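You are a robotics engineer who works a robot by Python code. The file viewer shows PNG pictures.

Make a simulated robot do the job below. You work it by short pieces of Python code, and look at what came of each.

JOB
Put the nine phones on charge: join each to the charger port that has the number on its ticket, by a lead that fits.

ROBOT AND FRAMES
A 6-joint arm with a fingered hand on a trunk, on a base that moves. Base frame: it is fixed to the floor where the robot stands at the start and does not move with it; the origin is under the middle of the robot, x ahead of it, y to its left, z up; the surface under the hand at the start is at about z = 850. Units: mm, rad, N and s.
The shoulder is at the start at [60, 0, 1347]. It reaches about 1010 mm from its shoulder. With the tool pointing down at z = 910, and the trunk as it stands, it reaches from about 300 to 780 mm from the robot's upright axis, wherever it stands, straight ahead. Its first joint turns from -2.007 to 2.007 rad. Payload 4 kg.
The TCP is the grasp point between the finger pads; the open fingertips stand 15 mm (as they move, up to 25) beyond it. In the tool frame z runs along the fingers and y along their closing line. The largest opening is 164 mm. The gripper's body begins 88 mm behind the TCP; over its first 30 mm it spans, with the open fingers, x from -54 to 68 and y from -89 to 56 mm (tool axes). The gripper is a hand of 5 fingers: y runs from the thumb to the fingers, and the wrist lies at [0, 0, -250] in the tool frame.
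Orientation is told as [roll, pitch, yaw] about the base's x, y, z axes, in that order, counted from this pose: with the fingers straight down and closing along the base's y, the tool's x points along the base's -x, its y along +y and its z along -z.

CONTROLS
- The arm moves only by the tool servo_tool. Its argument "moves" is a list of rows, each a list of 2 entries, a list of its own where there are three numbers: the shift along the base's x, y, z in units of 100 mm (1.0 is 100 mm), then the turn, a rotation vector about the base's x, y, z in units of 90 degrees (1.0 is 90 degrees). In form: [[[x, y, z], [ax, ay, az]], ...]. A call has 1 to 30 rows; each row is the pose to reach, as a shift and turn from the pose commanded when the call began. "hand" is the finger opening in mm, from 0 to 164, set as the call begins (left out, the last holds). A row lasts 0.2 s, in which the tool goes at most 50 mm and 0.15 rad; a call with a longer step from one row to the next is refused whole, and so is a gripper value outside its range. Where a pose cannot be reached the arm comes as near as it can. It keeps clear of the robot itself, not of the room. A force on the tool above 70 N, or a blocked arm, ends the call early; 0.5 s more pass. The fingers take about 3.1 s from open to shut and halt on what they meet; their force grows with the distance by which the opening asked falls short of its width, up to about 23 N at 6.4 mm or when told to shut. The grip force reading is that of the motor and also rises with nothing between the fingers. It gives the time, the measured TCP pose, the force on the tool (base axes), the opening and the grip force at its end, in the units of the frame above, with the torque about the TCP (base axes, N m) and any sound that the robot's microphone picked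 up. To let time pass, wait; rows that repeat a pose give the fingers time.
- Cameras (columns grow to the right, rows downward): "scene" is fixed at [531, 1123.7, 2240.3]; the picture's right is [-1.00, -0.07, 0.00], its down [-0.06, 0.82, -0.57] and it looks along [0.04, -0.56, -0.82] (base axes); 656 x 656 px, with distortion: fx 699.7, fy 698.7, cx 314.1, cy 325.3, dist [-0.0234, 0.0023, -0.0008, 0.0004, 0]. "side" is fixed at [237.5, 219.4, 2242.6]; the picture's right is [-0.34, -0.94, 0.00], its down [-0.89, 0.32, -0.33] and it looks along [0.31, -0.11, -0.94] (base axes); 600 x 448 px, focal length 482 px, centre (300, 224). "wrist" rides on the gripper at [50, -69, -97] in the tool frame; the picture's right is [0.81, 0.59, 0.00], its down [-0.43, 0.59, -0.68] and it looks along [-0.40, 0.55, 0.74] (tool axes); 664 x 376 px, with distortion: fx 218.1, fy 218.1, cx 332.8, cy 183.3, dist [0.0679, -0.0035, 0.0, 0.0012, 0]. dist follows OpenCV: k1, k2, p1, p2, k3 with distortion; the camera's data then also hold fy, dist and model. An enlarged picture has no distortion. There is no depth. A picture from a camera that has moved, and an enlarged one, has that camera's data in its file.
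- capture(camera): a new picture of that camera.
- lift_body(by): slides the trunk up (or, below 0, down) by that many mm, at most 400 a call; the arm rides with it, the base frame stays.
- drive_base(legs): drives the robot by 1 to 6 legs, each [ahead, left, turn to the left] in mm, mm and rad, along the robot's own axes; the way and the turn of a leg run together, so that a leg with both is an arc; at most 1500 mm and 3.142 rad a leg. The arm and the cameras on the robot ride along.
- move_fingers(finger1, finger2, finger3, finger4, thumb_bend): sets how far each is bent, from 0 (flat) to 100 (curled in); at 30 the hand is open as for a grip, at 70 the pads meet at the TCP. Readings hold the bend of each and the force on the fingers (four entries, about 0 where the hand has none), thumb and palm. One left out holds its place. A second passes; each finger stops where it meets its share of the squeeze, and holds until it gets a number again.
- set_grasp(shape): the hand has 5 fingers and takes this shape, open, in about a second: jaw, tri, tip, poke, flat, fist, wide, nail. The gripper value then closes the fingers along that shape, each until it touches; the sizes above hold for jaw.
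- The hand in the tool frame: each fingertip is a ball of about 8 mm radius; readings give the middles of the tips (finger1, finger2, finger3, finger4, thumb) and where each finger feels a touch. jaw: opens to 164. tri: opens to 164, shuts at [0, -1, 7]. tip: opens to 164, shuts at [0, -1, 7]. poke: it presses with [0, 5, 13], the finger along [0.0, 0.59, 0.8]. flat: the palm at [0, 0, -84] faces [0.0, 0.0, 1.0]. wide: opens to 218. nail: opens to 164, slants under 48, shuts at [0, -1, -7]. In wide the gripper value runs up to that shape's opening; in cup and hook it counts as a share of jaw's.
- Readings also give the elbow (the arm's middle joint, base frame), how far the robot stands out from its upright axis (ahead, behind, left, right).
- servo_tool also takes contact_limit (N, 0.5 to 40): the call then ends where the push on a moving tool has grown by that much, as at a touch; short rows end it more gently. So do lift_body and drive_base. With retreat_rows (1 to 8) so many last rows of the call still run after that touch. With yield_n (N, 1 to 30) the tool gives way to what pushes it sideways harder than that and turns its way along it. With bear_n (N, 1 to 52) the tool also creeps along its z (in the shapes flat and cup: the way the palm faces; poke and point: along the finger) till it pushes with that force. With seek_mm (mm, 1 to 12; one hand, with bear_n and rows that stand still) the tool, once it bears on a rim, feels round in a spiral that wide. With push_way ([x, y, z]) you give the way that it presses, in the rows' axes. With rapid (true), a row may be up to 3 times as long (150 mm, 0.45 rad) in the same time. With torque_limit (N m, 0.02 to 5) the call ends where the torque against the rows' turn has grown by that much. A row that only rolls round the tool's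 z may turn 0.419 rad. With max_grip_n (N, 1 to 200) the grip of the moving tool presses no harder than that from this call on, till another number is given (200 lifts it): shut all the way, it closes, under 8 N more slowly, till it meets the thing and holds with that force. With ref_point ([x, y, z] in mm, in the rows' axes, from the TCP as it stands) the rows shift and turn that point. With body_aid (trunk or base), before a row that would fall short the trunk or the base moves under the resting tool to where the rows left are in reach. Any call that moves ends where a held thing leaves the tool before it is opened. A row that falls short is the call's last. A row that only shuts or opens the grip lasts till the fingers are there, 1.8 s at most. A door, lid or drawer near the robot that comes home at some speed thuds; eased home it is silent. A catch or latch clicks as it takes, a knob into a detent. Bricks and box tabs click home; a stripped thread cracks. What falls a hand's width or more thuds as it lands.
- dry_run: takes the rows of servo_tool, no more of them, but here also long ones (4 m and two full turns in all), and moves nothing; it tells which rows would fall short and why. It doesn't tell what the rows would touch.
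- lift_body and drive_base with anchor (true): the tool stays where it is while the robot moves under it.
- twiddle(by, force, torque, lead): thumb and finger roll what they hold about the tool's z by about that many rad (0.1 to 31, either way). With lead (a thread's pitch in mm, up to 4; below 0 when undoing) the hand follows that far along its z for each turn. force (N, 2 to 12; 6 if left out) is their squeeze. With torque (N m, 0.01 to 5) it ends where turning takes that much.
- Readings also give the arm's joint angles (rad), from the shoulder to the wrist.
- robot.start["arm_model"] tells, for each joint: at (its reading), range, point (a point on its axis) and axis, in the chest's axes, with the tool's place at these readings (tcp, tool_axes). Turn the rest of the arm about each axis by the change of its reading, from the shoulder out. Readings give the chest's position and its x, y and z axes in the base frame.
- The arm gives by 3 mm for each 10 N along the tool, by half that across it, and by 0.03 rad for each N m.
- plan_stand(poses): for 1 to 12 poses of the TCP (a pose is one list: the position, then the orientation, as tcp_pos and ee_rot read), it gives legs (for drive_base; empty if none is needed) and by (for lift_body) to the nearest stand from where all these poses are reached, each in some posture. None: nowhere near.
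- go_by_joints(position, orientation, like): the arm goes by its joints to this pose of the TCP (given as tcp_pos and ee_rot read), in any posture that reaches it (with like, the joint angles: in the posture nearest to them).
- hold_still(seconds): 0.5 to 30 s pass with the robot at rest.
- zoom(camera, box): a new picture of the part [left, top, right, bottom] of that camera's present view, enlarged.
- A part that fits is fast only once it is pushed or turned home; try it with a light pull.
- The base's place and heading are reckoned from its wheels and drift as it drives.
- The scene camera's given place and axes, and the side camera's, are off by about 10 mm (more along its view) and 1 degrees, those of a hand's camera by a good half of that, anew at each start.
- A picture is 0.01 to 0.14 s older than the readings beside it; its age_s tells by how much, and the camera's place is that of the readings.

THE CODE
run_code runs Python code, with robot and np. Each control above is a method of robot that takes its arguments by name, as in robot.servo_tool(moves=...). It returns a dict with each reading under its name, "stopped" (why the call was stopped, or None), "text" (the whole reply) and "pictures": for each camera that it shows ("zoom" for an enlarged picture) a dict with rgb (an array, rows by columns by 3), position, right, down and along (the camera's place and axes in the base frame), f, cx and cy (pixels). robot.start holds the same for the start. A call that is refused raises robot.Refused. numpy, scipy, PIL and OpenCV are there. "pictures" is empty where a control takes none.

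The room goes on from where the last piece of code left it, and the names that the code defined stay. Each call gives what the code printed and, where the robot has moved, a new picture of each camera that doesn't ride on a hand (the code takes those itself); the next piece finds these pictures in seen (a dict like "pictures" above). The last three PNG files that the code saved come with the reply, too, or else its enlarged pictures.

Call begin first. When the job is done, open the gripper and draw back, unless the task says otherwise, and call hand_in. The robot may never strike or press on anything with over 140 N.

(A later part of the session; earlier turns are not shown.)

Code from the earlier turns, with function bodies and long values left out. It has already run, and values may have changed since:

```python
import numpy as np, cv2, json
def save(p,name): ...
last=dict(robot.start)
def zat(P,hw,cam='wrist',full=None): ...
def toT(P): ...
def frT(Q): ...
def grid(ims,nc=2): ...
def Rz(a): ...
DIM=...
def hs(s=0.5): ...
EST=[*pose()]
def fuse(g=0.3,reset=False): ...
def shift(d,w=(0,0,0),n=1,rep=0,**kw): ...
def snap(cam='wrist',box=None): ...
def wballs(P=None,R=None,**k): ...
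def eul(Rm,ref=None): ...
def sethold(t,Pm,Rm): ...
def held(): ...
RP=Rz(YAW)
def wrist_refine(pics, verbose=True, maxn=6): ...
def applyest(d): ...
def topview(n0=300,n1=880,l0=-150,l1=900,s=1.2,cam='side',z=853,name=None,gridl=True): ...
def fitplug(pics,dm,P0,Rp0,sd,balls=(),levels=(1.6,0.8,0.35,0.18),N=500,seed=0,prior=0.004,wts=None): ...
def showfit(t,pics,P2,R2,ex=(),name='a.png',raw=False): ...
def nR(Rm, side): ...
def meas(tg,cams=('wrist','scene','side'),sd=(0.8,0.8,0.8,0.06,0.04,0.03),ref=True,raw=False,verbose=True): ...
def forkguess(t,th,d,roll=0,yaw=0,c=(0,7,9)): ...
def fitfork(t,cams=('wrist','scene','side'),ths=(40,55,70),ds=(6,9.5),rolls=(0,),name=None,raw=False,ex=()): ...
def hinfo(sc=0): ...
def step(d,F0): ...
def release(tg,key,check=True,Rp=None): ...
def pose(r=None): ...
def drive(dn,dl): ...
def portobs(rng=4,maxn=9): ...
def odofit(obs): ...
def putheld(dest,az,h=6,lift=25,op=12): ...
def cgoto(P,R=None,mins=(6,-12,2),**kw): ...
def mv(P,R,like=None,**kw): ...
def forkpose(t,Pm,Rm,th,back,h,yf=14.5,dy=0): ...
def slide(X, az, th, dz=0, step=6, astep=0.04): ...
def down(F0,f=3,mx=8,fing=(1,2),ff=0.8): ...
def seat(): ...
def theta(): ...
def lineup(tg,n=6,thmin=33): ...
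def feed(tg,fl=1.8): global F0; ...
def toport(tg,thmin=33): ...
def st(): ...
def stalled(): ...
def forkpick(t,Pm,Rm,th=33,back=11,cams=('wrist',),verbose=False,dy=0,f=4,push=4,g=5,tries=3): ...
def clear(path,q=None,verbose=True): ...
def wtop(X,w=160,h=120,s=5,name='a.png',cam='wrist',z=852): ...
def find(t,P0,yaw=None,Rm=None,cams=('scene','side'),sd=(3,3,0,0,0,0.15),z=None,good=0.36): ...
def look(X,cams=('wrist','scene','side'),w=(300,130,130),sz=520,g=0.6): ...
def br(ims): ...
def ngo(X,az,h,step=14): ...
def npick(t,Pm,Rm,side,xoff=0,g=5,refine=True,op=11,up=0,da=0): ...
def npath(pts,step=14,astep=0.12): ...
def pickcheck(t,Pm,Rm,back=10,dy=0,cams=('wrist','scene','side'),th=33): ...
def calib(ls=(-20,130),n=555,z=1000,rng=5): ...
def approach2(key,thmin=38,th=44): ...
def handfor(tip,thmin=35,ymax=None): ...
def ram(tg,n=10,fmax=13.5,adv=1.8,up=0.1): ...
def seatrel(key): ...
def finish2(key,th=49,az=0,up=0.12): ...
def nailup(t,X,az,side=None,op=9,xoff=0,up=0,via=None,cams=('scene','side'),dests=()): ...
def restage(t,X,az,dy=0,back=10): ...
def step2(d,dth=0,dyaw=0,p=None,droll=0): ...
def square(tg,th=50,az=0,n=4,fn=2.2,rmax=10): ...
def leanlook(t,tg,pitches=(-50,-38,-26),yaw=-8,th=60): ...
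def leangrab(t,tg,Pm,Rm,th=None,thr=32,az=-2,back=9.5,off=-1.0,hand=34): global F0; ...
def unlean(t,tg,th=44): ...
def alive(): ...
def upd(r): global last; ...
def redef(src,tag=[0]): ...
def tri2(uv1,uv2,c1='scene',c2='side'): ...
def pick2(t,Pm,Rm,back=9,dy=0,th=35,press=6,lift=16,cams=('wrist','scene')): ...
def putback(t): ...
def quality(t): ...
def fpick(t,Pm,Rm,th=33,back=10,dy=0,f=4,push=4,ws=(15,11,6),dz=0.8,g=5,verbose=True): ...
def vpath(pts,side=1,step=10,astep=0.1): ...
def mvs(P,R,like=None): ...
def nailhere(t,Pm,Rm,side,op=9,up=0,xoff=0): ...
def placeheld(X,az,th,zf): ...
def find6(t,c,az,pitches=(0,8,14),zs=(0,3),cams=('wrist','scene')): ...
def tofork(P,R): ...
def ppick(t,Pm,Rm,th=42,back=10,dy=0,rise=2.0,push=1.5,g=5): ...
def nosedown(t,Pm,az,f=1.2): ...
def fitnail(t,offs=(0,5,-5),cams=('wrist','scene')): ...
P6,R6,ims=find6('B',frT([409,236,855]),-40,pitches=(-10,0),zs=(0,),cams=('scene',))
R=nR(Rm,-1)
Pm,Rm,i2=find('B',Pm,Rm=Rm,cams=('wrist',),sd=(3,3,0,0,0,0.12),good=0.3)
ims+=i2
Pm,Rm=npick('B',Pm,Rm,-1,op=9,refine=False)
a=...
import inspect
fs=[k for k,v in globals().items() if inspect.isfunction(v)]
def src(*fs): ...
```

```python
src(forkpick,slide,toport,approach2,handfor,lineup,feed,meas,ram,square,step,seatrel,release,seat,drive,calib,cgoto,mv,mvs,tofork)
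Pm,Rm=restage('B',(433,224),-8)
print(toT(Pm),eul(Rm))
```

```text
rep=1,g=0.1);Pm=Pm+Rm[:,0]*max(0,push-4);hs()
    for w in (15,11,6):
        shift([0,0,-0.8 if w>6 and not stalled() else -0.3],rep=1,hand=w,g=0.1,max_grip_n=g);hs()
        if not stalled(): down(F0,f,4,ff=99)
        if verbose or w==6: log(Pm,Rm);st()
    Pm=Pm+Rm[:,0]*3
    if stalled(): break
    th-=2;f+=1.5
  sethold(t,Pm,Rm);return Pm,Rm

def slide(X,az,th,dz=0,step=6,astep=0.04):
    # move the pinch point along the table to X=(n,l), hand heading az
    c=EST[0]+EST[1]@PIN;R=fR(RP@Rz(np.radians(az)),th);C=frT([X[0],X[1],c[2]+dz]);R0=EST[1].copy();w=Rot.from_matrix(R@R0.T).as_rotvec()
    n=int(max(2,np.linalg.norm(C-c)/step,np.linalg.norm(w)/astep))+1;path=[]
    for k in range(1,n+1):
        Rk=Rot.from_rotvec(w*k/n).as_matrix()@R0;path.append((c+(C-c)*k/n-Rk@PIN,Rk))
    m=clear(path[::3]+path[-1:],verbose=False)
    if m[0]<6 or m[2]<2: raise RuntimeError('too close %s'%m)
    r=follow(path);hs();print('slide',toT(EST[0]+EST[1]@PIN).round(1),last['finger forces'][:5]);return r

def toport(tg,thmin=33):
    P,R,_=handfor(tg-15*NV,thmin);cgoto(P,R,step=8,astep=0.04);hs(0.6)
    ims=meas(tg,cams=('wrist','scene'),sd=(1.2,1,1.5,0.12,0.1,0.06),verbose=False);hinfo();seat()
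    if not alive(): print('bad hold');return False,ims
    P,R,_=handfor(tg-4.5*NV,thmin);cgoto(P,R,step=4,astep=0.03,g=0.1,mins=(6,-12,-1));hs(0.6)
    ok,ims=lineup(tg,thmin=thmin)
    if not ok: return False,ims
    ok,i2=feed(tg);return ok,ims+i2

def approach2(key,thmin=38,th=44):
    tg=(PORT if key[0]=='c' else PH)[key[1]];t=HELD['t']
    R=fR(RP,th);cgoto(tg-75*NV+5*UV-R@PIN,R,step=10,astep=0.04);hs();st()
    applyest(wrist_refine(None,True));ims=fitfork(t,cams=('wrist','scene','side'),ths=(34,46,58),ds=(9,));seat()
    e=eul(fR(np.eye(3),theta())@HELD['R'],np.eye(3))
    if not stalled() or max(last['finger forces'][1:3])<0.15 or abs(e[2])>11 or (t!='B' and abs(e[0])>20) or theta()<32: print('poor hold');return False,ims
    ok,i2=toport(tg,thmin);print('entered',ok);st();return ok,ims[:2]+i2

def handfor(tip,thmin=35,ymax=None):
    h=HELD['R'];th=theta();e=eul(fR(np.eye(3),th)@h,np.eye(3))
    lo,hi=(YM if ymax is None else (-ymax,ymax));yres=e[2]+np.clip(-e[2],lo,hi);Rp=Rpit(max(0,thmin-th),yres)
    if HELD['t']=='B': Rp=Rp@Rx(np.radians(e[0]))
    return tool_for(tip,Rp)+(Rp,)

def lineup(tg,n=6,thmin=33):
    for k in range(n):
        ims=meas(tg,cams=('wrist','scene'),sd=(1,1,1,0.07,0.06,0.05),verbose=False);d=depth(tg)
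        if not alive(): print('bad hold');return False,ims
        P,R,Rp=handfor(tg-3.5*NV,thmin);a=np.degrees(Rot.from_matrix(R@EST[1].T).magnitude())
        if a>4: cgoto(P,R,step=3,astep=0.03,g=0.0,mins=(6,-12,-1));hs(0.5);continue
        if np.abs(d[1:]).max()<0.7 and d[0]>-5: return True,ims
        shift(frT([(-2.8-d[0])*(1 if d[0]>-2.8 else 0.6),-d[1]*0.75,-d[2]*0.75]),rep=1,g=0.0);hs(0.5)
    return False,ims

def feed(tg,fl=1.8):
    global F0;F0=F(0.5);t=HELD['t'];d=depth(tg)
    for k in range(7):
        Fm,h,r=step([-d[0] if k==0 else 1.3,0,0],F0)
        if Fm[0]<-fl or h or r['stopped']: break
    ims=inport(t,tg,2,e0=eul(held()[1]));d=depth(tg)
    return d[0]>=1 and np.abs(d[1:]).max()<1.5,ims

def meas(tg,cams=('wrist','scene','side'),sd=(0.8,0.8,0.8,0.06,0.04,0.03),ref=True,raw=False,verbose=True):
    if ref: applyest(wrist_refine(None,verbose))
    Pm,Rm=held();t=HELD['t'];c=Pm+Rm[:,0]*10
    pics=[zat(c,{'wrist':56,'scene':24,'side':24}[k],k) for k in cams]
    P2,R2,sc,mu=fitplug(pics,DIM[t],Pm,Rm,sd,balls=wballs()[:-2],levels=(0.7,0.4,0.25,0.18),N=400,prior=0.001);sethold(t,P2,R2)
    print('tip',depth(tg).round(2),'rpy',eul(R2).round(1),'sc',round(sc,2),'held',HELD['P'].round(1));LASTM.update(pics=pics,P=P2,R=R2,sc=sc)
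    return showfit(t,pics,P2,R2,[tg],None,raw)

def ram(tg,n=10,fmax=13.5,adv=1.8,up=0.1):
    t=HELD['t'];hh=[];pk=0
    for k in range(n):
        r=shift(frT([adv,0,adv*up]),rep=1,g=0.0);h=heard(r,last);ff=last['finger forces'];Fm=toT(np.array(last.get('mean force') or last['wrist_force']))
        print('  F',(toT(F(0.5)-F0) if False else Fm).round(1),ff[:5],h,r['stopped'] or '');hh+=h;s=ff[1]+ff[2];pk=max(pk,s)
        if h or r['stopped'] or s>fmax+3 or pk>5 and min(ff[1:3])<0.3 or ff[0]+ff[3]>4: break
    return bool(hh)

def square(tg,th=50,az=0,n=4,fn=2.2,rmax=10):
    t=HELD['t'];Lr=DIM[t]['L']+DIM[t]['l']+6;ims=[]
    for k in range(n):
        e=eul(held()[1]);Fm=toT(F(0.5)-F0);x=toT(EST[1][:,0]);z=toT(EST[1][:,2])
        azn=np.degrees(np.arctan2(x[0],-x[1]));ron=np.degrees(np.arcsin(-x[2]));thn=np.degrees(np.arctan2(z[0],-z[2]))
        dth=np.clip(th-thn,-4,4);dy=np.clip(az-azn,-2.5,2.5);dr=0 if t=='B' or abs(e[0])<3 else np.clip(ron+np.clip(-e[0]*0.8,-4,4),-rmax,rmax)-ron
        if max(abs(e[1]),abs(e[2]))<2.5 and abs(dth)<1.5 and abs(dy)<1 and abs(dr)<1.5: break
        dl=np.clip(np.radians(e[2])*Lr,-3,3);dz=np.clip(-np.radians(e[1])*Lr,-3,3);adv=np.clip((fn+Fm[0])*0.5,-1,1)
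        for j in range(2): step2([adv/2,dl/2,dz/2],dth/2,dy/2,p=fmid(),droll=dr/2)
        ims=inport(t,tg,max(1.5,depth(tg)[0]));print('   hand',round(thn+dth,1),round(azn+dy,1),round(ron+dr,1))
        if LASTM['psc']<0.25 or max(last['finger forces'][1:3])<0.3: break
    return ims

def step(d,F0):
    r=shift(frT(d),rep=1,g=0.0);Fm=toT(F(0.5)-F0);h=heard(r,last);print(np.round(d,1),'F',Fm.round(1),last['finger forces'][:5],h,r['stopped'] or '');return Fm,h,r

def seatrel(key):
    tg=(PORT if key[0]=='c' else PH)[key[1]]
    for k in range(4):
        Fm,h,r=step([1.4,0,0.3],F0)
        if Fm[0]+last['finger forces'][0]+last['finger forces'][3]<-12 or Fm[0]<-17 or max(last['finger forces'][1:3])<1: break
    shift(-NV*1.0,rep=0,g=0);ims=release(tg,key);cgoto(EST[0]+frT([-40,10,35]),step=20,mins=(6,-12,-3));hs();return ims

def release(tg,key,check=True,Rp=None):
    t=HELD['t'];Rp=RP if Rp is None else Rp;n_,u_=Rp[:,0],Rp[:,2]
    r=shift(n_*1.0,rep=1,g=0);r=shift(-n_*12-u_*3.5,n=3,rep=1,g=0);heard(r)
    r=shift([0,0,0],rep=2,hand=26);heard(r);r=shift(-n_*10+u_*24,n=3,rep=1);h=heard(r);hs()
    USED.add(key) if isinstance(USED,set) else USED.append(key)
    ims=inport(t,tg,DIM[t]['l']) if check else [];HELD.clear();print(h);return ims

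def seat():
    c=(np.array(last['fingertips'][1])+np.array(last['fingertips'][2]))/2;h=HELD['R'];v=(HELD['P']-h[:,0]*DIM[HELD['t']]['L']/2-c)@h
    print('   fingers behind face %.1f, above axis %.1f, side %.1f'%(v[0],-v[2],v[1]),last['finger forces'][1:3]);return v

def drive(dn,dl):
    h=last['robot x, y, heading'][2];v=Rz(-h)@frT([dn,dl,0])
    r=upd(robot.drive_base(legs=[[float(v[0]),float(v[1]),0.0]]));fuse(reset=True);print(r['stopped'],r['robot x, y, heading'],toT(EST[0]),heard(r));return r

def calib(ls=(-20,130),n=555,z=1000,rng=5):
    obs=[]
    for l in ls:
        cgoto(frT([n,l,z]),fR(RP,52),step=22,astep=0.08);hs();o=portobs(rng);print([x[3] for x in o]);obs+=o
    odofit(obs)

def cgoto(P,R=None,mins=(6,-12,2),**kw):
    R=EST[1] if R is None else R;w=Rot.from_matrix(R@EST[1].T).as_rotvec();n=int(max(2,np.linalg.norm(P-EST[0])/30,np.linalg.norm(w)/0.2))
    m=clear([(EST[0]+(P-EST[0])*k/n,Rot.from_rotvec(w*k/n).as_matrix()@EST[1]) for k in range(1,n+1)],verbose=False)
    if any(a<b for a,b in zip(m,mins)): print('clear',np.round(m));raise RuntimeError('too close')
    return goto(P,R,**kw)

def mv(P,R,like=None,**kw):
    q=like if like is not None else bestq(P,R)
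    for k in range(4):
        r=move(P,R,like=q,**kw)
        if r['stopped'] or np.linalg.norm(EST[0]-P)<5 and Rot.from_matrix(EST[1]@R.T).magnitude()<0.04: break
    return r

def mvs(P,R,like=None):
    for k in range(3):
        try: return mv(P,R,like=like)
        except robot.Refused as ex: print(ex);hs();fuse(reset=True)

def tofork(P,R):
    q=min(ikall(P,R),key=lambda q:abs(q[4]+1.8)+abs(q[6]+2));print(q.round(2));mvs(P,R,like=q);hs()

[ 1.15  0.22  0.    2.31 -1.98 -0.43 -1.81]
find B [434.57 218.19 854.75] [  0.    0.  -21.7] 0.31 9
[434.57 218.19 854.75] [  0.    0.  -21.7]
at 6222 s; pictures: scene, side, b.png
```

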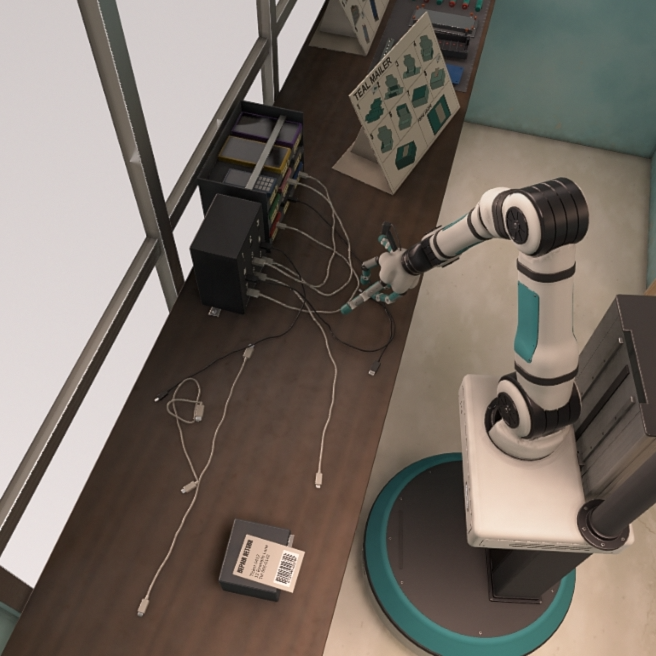

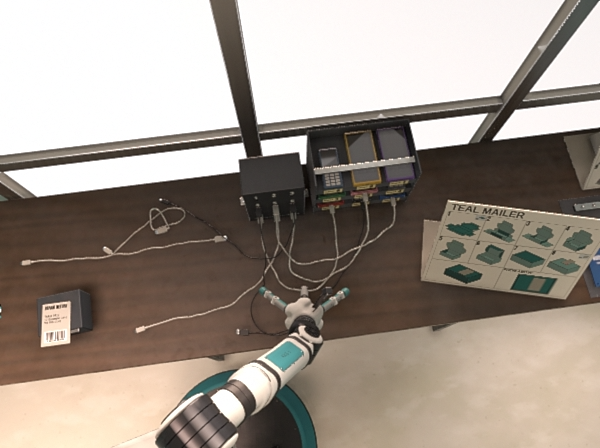

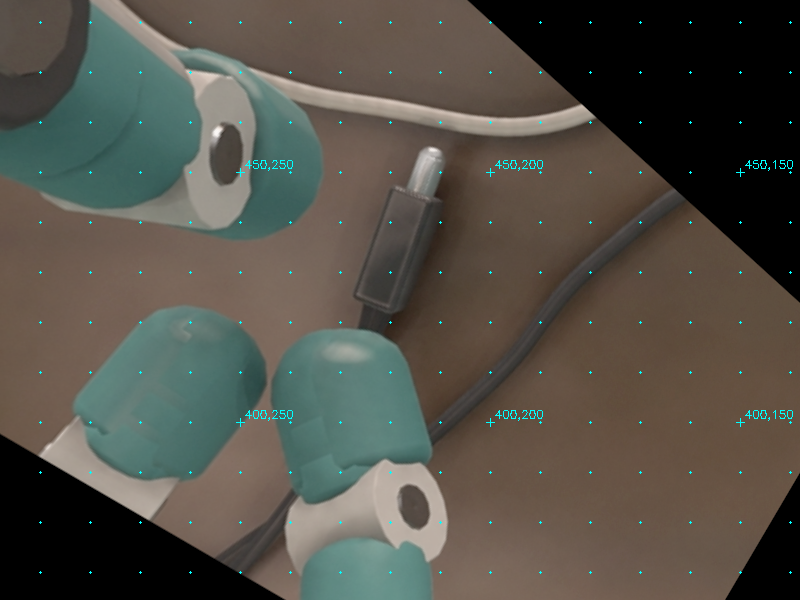

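```python
Pm,Rm=pick2('B',Pm,Rm)
print(theta(),eul(held()[1]))
```

```text
find B [433.65 217.47 854.75] [  0.    0.  -20.7] 0.36 2
b [69.0, 69.0, 67.0] f [0.9, 1.1, 0.0] tips [[-12.8, -7.9, 2.9], [-13.0, 8.6, 2.4], [1.9, -0.6, 13.4]] touch [[-10.5, -3.5, 0.1], [-10.9, 2.9, -0.3], None] F [-0.1  0.3 -0.1]
    [24.0, 69.0, 69.0, 23.0, 67.0] [[7.7, 9.5, 4.6], [-8.8, 10.0, 4.9]] [0.4, -8.6, 4.4] [0.9, 1.1] 4.7 14.6
stalled True
    [24.0, 69.0, 69.0, 23.0, 68.0] [[7.9, 8.1, 5.4], [-8.3, 8.0, 4.7]] [0.4, -9.1, 3.4] [1.3, 1.3] 5.0 12.2
[0.26, 0.21]
held [-2.  -3.  24.2] rear [-1.6  6.1 16.5] theta 40.2 rel rpy [-0.4  0.   1.9] world [ -0.1   5.2 -18.8] 0.26
   fingers behind face 8.9, above axis 7.5, side 1.2 [1.3, 1.3]
40.16513727701959 [ -0.12   5.15 -18.84]
at 6259 s; pictures: scene, side, a.png
```

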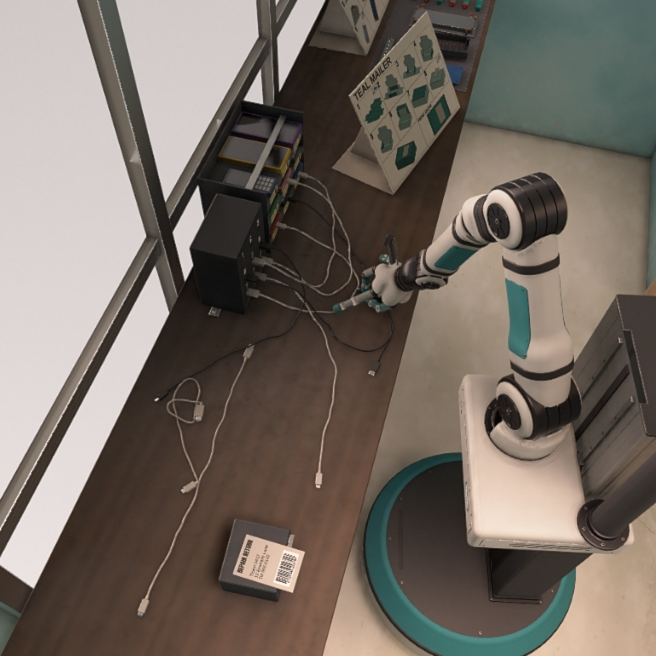

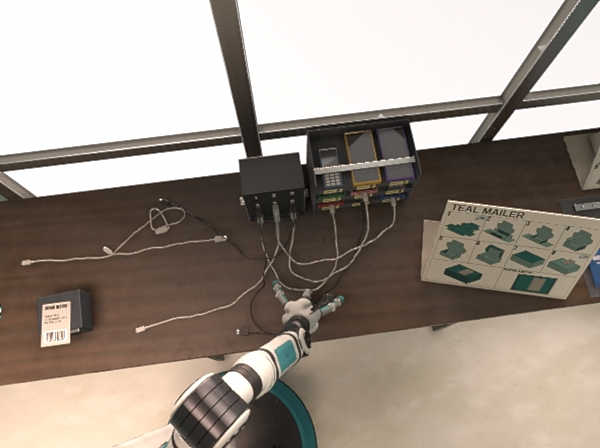

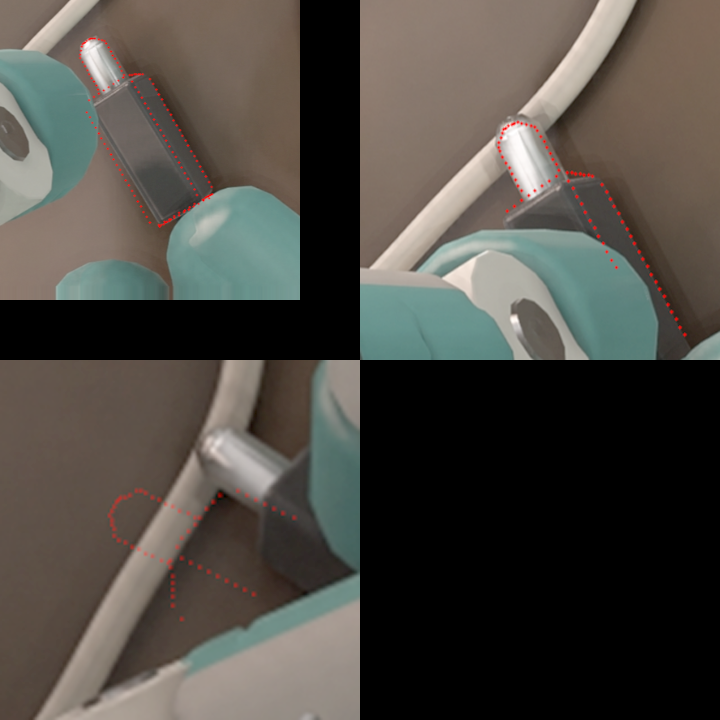

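```python
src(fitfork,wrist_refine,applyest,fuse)
shift([0,0,30],n=4,rep=1);hs();st()
d=wrist_refine(None,True);print(d)
ims=fitfork('B',cams=('wrist',),ths=(32,44),ds=(9.5,));seat()
ims+=look(held()[0],cams=('scene','side'),w=(70,70),sz=360)
save(grid(br(ims)),'a.png')
```

```text
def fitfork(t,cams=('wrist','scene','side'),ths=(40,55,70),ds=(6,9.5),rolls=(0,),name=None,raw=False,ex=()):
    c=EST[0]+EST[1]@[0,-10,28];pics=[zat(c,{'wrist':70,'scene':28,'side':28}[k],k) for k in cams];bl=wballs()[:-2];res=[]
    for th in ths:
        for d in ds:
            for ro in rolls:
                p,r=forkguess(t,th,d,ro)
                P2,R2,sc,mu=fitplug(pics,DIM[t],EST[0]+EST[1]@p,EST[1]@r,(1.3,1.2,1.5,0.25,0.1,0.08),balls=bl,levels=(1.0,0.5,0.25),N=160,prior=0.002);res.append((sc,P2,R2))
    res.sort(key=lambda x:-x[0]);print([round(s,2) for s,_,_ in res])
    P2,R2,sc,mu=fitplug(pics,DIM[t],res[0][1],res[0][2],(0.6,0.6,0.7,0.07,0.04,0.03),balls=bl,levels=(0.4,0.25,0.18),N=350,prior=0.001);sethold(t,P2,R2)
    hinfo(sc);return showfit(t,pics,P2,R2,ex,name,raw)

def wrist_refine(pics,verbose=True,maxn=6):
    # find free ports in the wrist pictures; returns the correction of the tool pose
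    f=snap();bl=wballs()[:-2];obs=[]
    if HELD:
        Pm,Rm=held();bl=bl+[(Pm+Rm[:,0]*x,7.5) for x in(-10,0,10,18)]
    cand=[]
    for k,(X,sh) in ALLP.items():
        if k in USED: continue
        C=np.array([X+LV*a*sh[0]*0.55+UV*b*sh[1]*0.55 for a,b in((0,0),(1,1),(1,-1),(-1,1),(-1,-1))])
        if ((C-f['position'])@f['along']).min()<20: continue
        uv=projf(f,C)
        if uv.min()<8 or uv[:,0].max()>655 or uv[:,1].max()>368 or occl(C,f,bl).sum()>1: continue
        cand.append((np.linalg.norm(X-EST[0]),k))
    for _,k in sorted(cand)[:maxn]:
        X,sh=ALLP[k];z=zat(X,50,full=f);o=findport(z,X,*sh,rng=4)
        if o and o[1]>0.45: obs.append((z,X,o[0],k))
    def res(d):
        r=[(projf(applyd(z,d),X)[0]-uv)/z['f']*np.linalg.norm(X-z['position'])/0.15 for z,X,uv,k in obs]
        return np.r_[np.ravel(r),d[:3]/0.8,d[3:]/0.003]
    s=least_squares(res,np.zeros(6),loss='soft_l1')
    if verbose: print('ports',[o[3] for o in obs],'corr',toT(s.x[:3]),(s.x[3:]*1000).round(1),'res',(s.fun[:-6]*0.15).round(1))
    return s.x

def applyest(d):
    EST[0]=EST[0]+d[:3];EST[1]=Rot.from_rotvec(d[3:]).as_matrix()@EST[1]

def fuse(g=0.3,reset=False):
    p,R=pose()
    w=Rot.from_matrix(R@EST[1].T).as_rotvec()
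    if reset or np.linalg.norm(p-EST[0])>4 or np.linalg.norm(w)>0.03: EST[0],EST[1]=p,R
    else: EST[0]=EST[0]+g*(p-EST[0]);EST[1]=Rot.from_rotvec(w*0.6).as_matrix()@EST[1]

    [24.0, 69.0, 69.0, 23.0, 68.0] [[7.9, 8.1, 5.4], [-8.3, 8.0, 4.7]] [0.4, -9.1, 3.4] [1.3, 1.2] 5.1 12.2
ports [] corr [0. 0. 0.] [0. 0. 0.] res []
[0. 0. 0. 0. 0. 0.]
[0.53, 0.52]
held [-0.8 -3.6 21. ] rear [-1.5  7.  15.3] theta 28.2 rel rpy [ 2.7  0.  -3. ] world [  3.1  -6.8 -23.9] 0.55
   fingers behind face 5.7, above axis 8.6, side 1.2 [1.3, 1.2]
at 6261 s; pictures: scene, side, a.png
```

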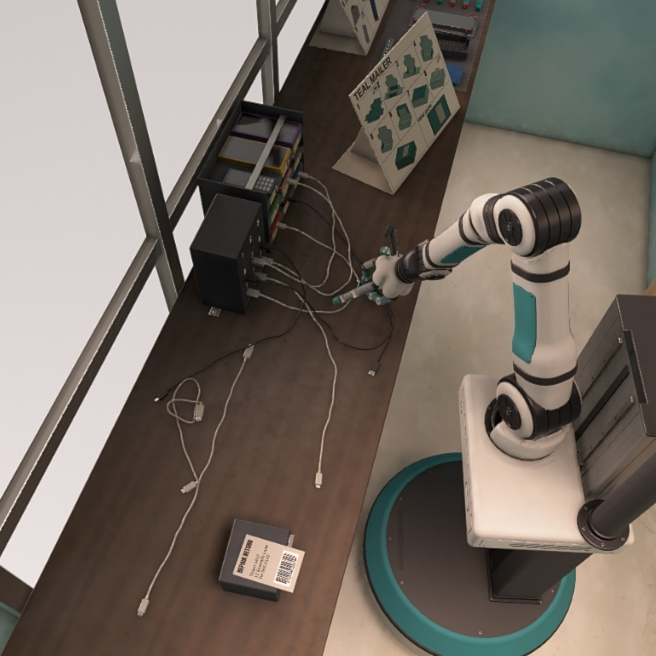

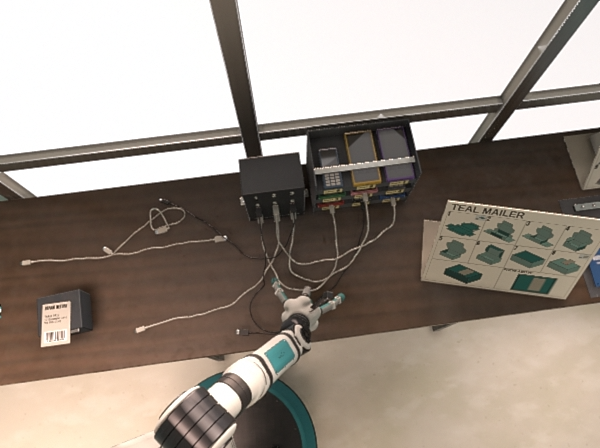

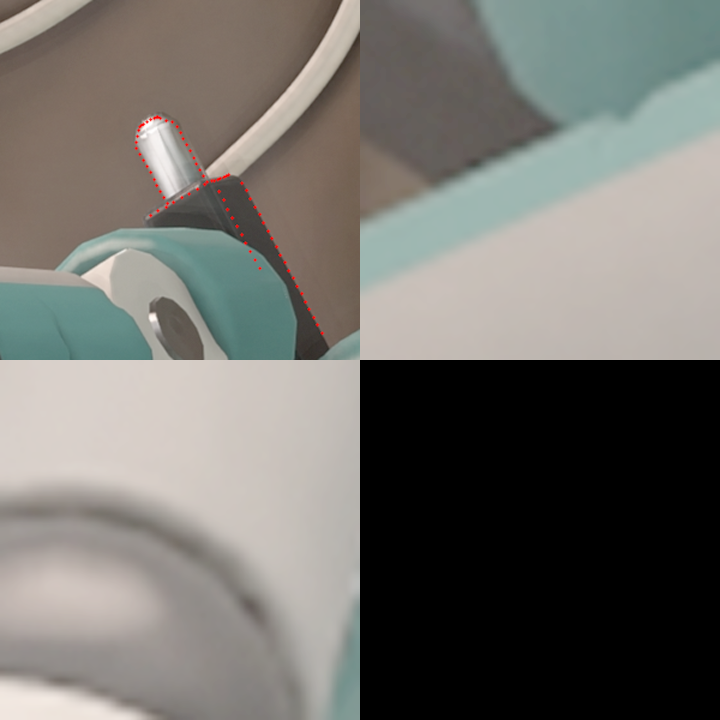

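```python
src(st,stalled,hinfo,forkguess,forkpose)
slide((470,215),0,45,dz=15);st()
d=wrist_refine(None,True);applyest(d)
ims=fitfork('B',cams=('wrist','scene','side'),ths=(32,44),ds=(9.5,));seat()
ims+=look(held()[0],cams=('scene',),w=(90,),sz=360)
save(grid(br(ims)),'a.png')
```

```text
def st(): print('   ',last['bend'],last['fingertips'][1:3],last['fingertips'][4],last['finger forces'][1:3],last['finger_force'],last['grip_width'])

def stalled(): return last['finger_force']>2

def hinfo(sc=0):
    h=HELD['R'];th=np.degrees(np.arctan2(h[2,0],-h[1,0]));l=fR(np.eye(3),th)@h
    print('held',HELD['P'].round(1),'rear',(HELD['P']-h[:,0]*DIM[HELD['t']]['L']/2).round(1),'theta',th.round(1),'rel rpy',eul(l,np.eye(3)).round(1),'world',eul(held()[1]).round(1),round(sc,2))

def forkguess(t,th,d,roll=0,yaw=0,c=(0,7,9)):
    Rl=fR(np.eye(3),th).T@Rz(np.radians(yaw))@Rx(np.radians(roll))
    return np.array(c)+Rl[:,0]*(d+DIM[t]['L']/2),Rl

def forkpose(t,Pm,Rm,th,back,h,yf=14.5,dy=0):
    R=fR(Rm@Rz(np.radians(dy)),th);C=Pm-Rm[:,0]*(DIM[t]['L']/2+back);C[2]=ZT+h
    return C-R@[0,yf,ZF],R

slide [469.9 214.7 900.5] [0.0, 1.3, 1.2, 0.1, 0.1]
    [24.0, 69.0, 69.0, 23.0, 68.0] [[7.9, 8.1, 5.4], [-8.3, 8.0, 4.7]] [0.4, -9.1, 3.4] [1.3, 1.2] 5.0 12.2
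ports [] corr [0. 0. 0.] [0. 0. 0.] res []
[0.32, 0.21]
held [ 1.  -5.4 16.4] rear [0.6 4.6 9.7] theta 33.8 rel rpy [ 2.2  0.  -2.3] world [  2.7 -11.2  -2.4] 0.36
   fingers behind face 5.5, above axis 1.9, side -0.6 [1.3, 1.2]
at 6264 s; pictures: scene, side, a.png
```

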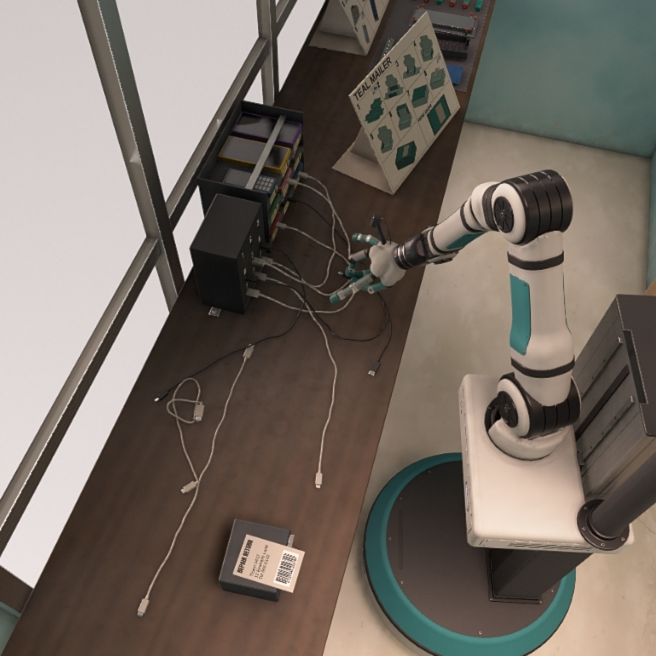

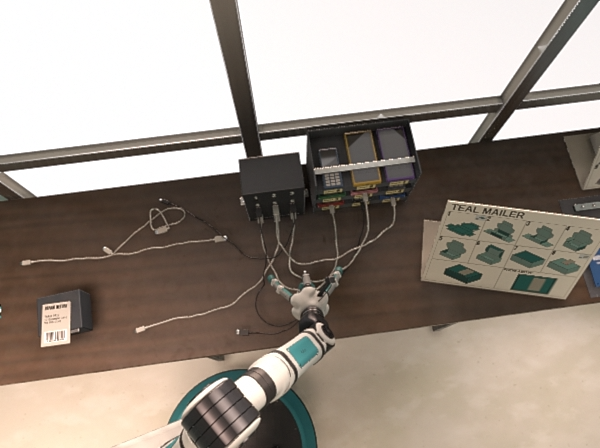

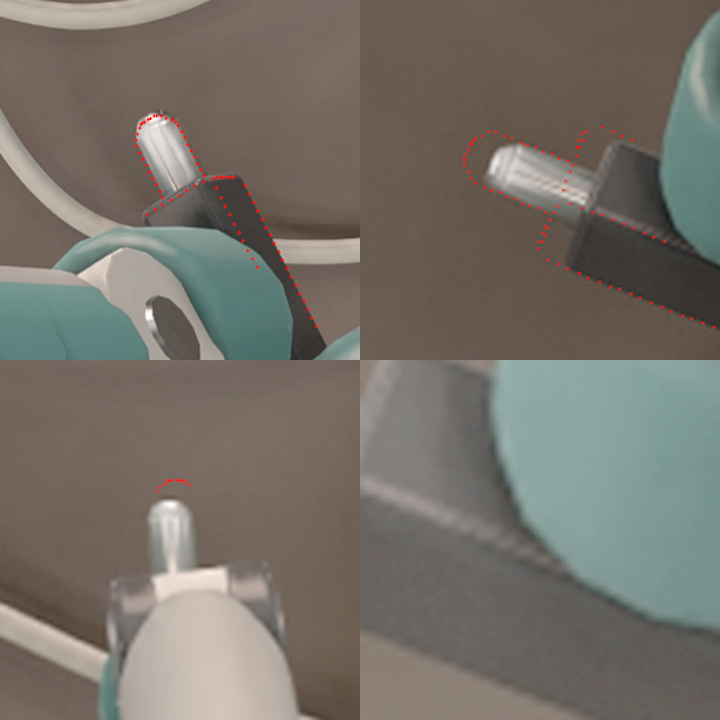

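```python
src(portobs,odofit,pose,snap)
slide((490,290),0,46,dz=75,step=9);st()
r=drive(0,-280);hs();st()
print(toT(EST[0]),toT(np.r_[last['robot x, y, heading'][:2],0]))
save(grid(br(look(held()[0],cams=('wrist','scene'),w=(200,200),sz=400))),'a.png')
```

```text
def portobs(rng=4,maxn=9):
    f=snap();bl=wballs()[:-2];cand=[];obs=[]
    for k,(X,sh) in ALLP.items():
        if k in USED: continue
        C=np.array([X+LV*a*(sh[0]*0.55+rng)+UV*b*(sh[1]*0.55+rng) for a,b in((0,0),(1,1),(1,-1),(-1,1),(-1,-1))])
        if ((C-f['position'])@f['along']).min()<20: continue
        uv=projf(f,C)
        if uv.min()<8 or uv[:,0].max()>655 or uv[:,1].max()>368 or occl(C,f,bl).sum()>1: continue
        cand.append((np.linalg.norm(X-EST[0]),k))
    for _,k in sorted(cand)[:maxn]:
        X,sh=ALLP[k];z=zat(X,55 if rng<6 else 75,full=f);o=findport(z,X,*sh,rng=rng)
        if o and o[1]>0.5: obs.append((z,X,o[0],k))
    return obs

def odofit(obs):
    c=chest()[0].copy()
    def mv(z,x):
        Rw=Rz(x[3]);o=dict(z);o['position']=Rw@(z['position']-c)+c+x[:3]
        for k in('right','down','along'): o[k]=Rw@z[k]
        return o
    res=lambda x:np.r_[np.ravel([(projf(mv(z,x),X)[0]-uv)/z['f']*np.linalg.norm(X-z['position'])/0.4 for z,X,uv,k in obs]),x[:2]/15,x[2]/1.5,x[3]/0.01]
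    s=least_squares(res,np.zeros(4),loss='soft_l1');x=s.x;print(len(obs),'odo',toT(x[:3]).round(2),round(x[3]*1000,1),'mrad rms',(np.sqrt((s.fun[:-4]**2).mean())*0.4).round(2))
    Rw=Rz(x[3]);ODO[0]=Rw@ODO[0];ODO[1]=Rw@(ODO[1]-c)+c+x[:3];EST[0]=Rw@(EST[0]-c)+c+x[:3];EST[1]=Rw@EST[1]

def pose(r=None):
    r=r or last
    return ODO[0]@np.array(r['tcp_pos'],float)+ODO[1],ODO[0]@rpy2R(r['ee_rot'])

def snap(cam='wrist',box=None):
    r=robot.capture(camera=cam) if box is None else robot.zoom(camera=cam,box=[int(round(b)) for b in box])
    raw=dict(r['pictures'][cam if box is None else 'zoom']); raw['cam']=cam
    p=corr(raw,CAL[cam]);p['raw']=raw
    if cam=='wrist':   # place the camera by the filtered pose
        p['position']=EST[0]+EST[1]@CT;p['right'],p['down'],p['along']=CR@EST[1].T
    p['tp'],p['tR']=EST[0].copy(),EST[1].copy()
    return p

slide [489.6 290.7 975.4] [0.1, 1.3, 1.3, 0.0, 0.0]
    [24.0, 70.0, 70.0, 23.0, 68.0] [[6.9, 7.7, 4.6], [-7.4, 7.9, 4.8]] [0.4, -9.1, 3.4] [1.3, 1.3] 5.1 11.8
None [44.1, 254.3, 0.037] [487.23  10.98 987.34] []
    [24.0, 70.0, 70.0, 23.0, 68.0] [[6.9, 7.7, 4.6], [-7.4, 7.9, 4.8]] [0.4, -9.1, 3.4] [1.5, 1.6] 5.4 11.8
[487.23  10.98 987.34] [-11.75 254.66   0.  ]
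at 6270 s; pictures: scene, side, a.png
```

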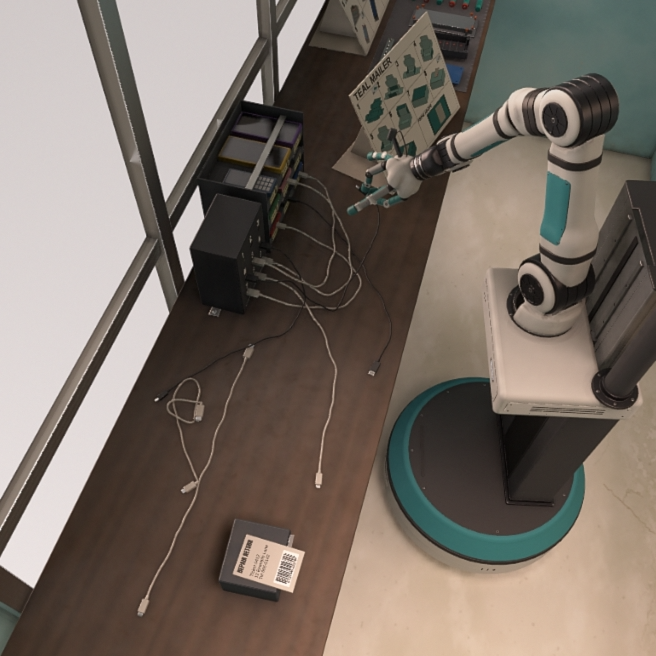

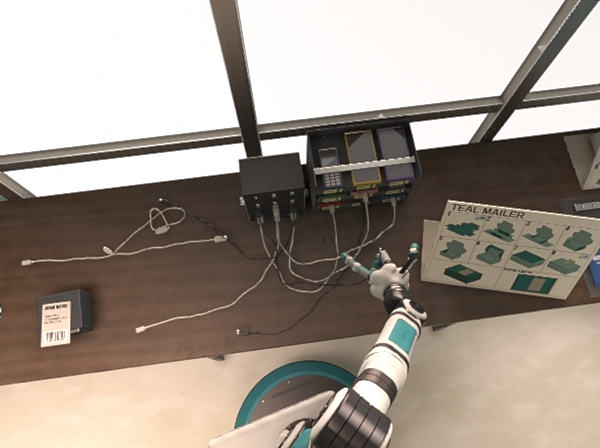

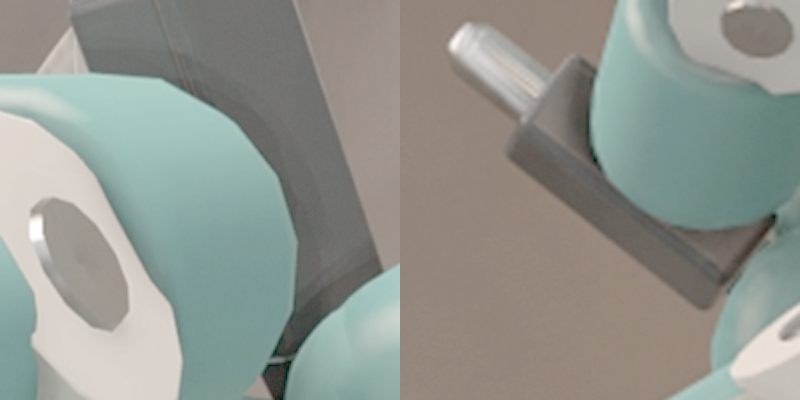

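```python
ims=fitfork('B',cams=('wrist','scene','side'),ths=(20,32,44),ds=(9.5,));seat()
ims+=look(held()[0],cams=('scene','wrist'),w=(200,500),sz=360)
save(grid(br(ims),3),'a.png');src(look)
```

```text
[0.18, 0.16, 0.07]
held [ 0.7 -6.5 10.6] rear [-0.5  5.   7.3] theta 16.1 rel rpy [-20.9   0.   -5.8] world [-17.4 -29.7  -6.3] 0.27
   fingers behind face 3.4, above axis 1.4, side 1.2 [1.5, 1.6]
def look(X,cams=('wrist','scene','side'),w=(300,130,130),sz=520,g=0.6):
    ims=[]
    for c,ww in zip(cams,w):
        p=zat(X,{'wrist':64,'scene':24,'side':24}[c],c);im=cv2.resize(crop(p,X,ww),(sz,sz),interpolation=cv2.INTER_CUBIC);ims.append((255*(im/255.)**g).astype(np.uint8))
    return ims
at 6270 s; pictures: a.png
```

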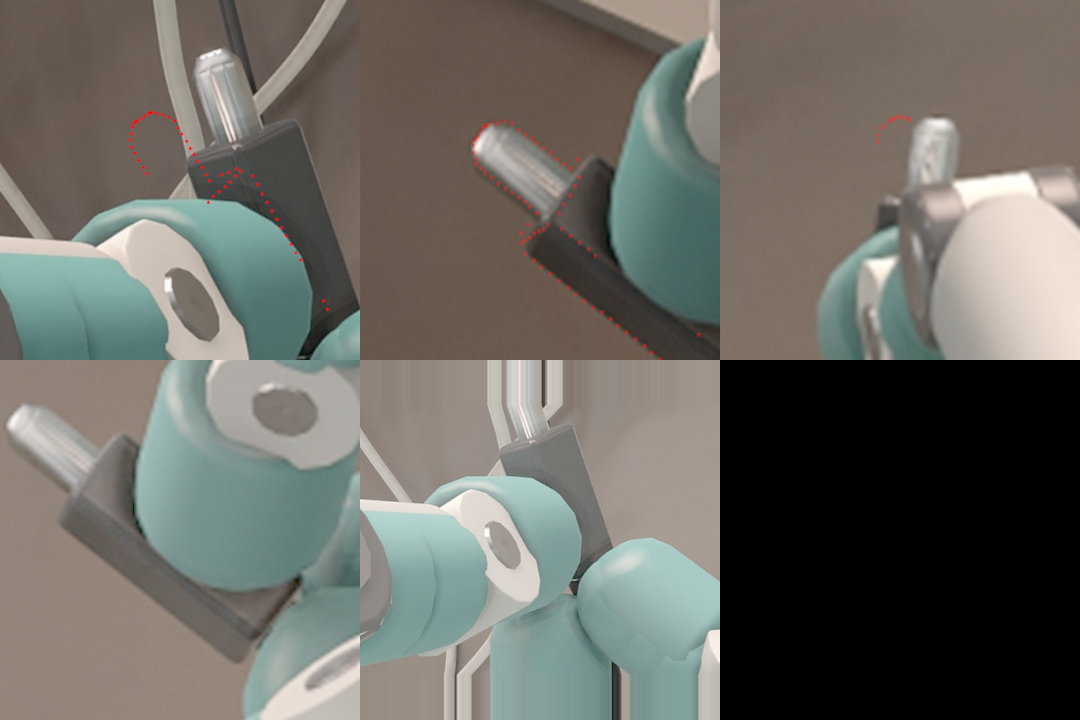

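```python
o=portobs(7);print([x[3] for x in o])
c=EST[0]+EST[1]@[0,-10,25];pics=[zat(c,{'wrist':70,'scene':28,'side':28}[k],k) for k in('wrist',)];bl=wballs()[:-2];res=[]
for th in (15,25,35):
    for yw in(-10,-20):
      for ro in (0,-15,15):
        p,r=forkguess('B',th,6,ro,yw)
        P2,R2,sc,mu=fitplug(pics,DIM['B'],EST[0]+EST[1]@p,EST[1]@r,(1.5,1.5,1.5,0.25,0.1,0.08),balls=bl,levels=(1.0,0.5,0.25),N=160,prior=0.002);res.append((sc,P2,R2))
res.sort(key=lambda x:-x[0])
for sc,P2,R2 in res[:5]: sethold('B',P2,R2);hinfo(sc);seat()
sc,P2,R2=res[0];sethold('B',P2,R2)
pics+=[zat(c,28,k) for k in('scene','side')]
save(grid(br(showfit('B',pics,P2,R2,(),None,False)),3),'a.png')
```

```text
[]
held [ 4.3 -6.5 16.9] rear [ 1.1  4.4 13. ] theta 19.9 rel rpy [ -7.4  -0.  -15.4] world [  0.1 -25.  -16.6] 0.56
   fingers behind face 6.2, above axis 6.5, side 1.1 [1.5, 1.6]
held [ 4.8 -6.9 15.7] rear [ 1.8  3.8 11.3] theta 22.1 rel rpy [ -4.2   0.  -14.6] world [  2.3 -23.  -15.5] 0.56
   fingers behind face 6.5, above axis 4.6, side -0.0 [1.5, 1.6]
held [ 4.4 -6.6 16.6] rear [ 1.7  3.9 11.4] theta 26.7 rel rpy [ -7.4   0.  -13.2] world [ -2.7 -18.7 -13.5] 0.56
   fingers behind face 6.8, above axis 4.2, side 0.2 [1.5, 1.6]
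held [ 4.  -6.2 17.8] rear [ 1.1  4.3 12.6] theta 26.2 rel rpy [ -9.8   0.  -13.6] world [ -4.8 -19.2 -14. ] 0.56
   fingers behind face 6.8, above axis 5.4, side 1.2 [1.5, 1.6]
held [ 4.7 -6.8 16. ] rear [ 1.7  3.9 11.6] theta 22.5 rel rpy [ -5.1   0.  -14.5] world [  1.2 -22.7 -15.3] 0.55
   fingers behind face 6.5, above axis 4.9, side 0.1 [1.5, 1.6]
at 6270 s; pictures: a.png
```

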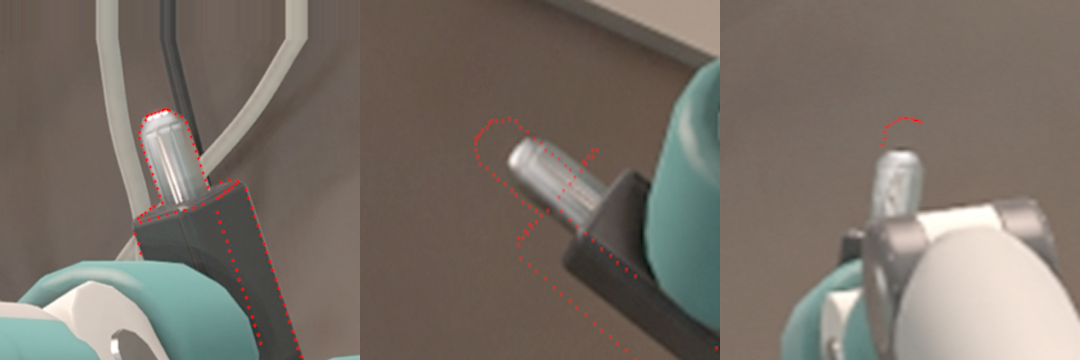

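```python
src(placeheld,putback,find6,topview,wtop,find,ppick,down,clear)
topview(300,720,-150,500,s=1.5,name='a.png')
```

```text
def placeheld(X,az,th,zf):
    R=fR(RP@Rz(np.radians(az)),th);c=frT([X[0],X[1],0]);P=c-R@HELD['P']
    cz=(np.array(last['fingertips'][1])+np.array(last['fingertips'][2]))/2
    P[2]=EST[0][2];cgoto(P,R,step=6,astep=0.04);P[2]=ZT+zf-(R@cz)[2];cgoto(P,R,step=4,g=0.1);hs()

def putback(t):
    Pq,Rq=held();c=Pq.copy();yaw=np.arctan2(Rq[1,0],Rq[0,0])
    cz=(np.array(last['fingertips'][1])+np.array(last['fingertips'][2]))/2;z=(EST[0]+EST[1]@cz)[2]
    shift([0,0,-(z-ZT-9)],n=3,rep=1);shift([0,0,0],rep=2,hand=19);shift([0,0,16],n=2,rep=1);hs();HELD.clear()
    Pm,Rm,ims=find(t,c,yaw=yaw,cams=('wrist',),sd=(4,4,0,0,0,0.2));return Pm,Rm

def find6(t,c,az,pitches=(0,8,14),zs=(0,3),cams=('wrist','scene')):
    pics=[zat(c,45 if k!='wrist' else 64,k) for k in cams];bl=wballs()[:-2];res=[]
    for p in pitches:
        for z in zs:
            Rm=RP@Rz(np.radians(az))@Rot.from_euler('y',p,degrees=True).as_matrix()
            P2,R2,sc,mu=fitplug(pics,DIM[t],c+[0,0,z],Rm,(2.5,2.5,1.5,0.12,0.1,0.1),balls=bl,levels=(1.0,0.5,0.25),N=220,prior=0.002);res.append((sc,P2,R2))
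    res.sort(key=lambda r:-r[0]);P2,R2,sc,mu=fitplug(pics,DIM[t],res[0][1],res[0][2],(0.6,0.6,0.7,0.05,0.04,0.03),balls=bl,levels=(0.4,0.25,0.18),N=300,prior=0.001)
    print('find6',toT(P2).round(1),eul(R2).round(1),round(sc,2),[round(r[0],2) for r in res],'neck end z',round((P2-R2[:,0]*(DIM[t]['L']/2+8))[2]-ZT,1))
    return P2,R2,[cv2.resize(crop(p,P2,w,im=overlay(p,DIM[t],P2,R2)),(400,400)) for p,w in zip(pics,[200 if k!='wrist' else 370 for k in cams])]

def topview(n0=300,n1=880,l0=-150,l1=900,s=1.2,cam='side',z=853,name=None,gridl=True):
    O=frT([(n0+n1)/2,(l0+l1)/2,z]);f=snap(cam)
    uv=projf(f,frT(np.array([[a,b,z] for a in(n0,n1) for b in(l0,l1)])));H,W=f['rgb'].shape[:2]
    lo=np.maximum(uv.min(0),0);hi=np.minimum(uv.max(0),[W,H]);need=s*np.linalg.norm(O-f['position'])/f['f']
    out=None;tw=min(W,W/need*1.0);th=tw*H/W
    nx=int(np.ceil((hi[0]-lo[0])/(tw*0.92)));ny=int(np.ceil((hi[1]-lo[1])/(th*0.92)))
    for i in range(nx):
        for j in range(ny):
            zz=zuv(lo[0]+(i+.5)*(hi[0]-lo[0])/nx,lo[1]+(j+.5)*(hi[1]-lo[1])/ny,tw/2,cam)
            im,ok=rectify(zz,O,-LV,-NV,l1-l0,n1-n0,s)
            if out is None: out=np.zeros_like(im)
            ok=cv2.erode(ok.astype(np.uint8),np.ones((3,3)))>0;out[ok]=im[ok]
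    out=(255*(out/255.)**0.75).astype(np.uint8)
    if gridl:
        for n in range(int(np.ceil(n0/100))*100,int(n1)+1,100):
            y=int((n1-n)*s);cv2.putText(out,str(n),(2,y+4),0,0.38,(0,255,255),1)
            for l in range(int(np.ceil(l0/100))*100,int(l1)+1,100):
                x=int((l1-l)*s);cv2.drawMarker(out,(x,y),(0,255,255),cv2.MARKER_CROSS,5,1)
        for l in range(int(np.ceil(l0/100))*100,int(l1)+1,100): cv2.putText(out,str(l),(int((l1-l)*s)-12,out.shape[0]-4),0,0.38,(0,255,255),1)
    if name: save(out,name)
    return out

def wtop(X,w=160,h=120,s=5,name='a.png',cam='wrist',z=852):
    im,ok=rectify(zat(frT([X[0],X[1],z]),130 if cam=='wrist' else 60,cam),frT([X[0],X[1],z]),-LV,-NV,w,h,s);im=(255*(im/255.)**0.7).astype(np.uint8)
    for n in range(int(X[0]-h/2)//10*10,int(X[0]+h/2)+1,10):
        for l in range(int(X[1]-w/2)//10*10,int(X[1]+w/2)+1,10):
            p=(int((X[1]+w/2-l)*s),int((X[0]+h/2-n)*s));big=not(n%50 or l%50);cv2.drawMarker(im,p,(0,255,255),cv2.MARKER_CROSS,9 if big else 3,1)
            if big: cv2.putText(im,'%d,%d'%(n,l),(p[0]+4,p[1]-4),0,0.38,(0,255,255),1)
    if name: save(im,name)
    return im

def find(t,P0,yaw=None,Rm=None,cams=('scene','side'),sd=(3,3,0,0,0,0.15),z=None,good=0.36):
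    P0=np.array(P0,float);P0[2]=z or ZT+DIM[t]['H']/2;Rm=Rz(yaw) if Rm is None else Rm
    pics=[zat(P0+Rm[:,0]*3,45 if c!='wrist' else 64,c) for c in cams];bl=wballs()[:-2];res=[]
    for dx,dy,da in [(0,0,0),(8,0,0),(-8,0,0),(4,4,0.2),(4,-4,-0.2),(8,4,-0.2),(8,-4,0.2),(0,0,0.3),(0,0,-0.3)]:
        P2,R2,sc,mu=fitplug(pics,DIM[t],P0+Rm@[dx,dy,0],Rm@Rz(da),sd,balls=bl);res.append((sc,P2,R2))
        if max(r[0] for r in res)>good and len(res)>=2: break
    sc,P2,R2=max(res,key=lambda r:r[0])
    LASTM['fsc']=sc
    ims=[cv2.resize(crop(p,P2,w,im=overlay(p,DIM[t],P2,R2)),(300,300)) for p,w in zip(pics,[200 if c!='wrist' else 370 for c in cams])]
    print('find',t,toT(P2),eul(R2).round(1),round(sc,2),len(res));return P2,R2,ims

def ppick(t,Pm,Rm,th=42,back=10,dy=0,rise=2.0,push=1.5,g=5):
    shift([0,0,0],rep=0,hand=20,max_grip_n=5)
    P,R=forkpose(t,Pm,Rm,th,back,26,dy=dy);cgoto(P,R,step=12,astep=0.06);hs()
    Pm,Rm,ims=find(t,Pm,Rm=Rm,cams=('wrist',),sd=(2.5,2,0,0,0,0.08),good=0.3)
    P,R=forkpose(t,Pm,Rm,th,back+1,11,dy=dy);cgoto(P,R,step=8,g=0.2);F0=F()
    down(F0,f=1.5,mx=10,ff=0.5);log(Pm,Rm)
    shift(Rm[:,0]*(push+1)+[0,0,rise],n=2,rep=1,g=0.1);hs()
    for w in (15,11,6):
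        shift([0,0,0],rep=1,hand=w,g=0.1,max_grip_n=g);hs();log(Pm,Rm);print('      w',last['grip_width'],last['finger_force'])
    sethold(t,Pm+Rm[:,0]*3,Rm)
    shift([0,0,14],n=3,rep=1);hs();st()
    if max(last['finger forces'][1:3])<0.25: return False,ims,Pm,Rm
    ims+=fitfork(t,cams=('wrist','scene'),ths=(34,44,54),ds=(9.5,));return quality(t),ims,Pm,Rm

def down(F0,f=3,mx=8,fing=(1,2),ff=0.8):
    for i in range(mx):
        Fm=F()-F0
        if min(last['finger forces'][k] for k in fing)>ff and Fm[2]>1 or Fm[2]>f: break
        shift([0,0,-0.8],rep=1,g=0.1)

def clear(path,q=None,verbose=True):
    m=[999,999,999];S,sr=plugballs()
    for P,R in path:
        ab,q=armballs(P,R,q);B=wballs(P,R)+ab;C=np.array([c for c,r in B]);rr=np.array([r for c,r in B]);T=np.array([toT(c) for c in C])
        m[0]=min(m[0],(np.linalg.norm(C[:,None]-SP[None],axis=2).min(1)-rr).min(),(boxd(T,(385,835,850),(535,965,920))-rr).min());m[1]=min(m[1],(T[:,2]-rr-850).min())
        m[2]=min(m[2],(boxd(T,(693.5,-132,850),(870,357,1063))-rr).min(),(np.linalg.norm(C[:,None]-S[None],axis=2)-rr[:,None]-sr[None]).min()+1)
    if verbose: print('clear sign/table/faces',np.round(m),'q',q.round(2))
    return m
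at 6270 s; pictures: a.png
```

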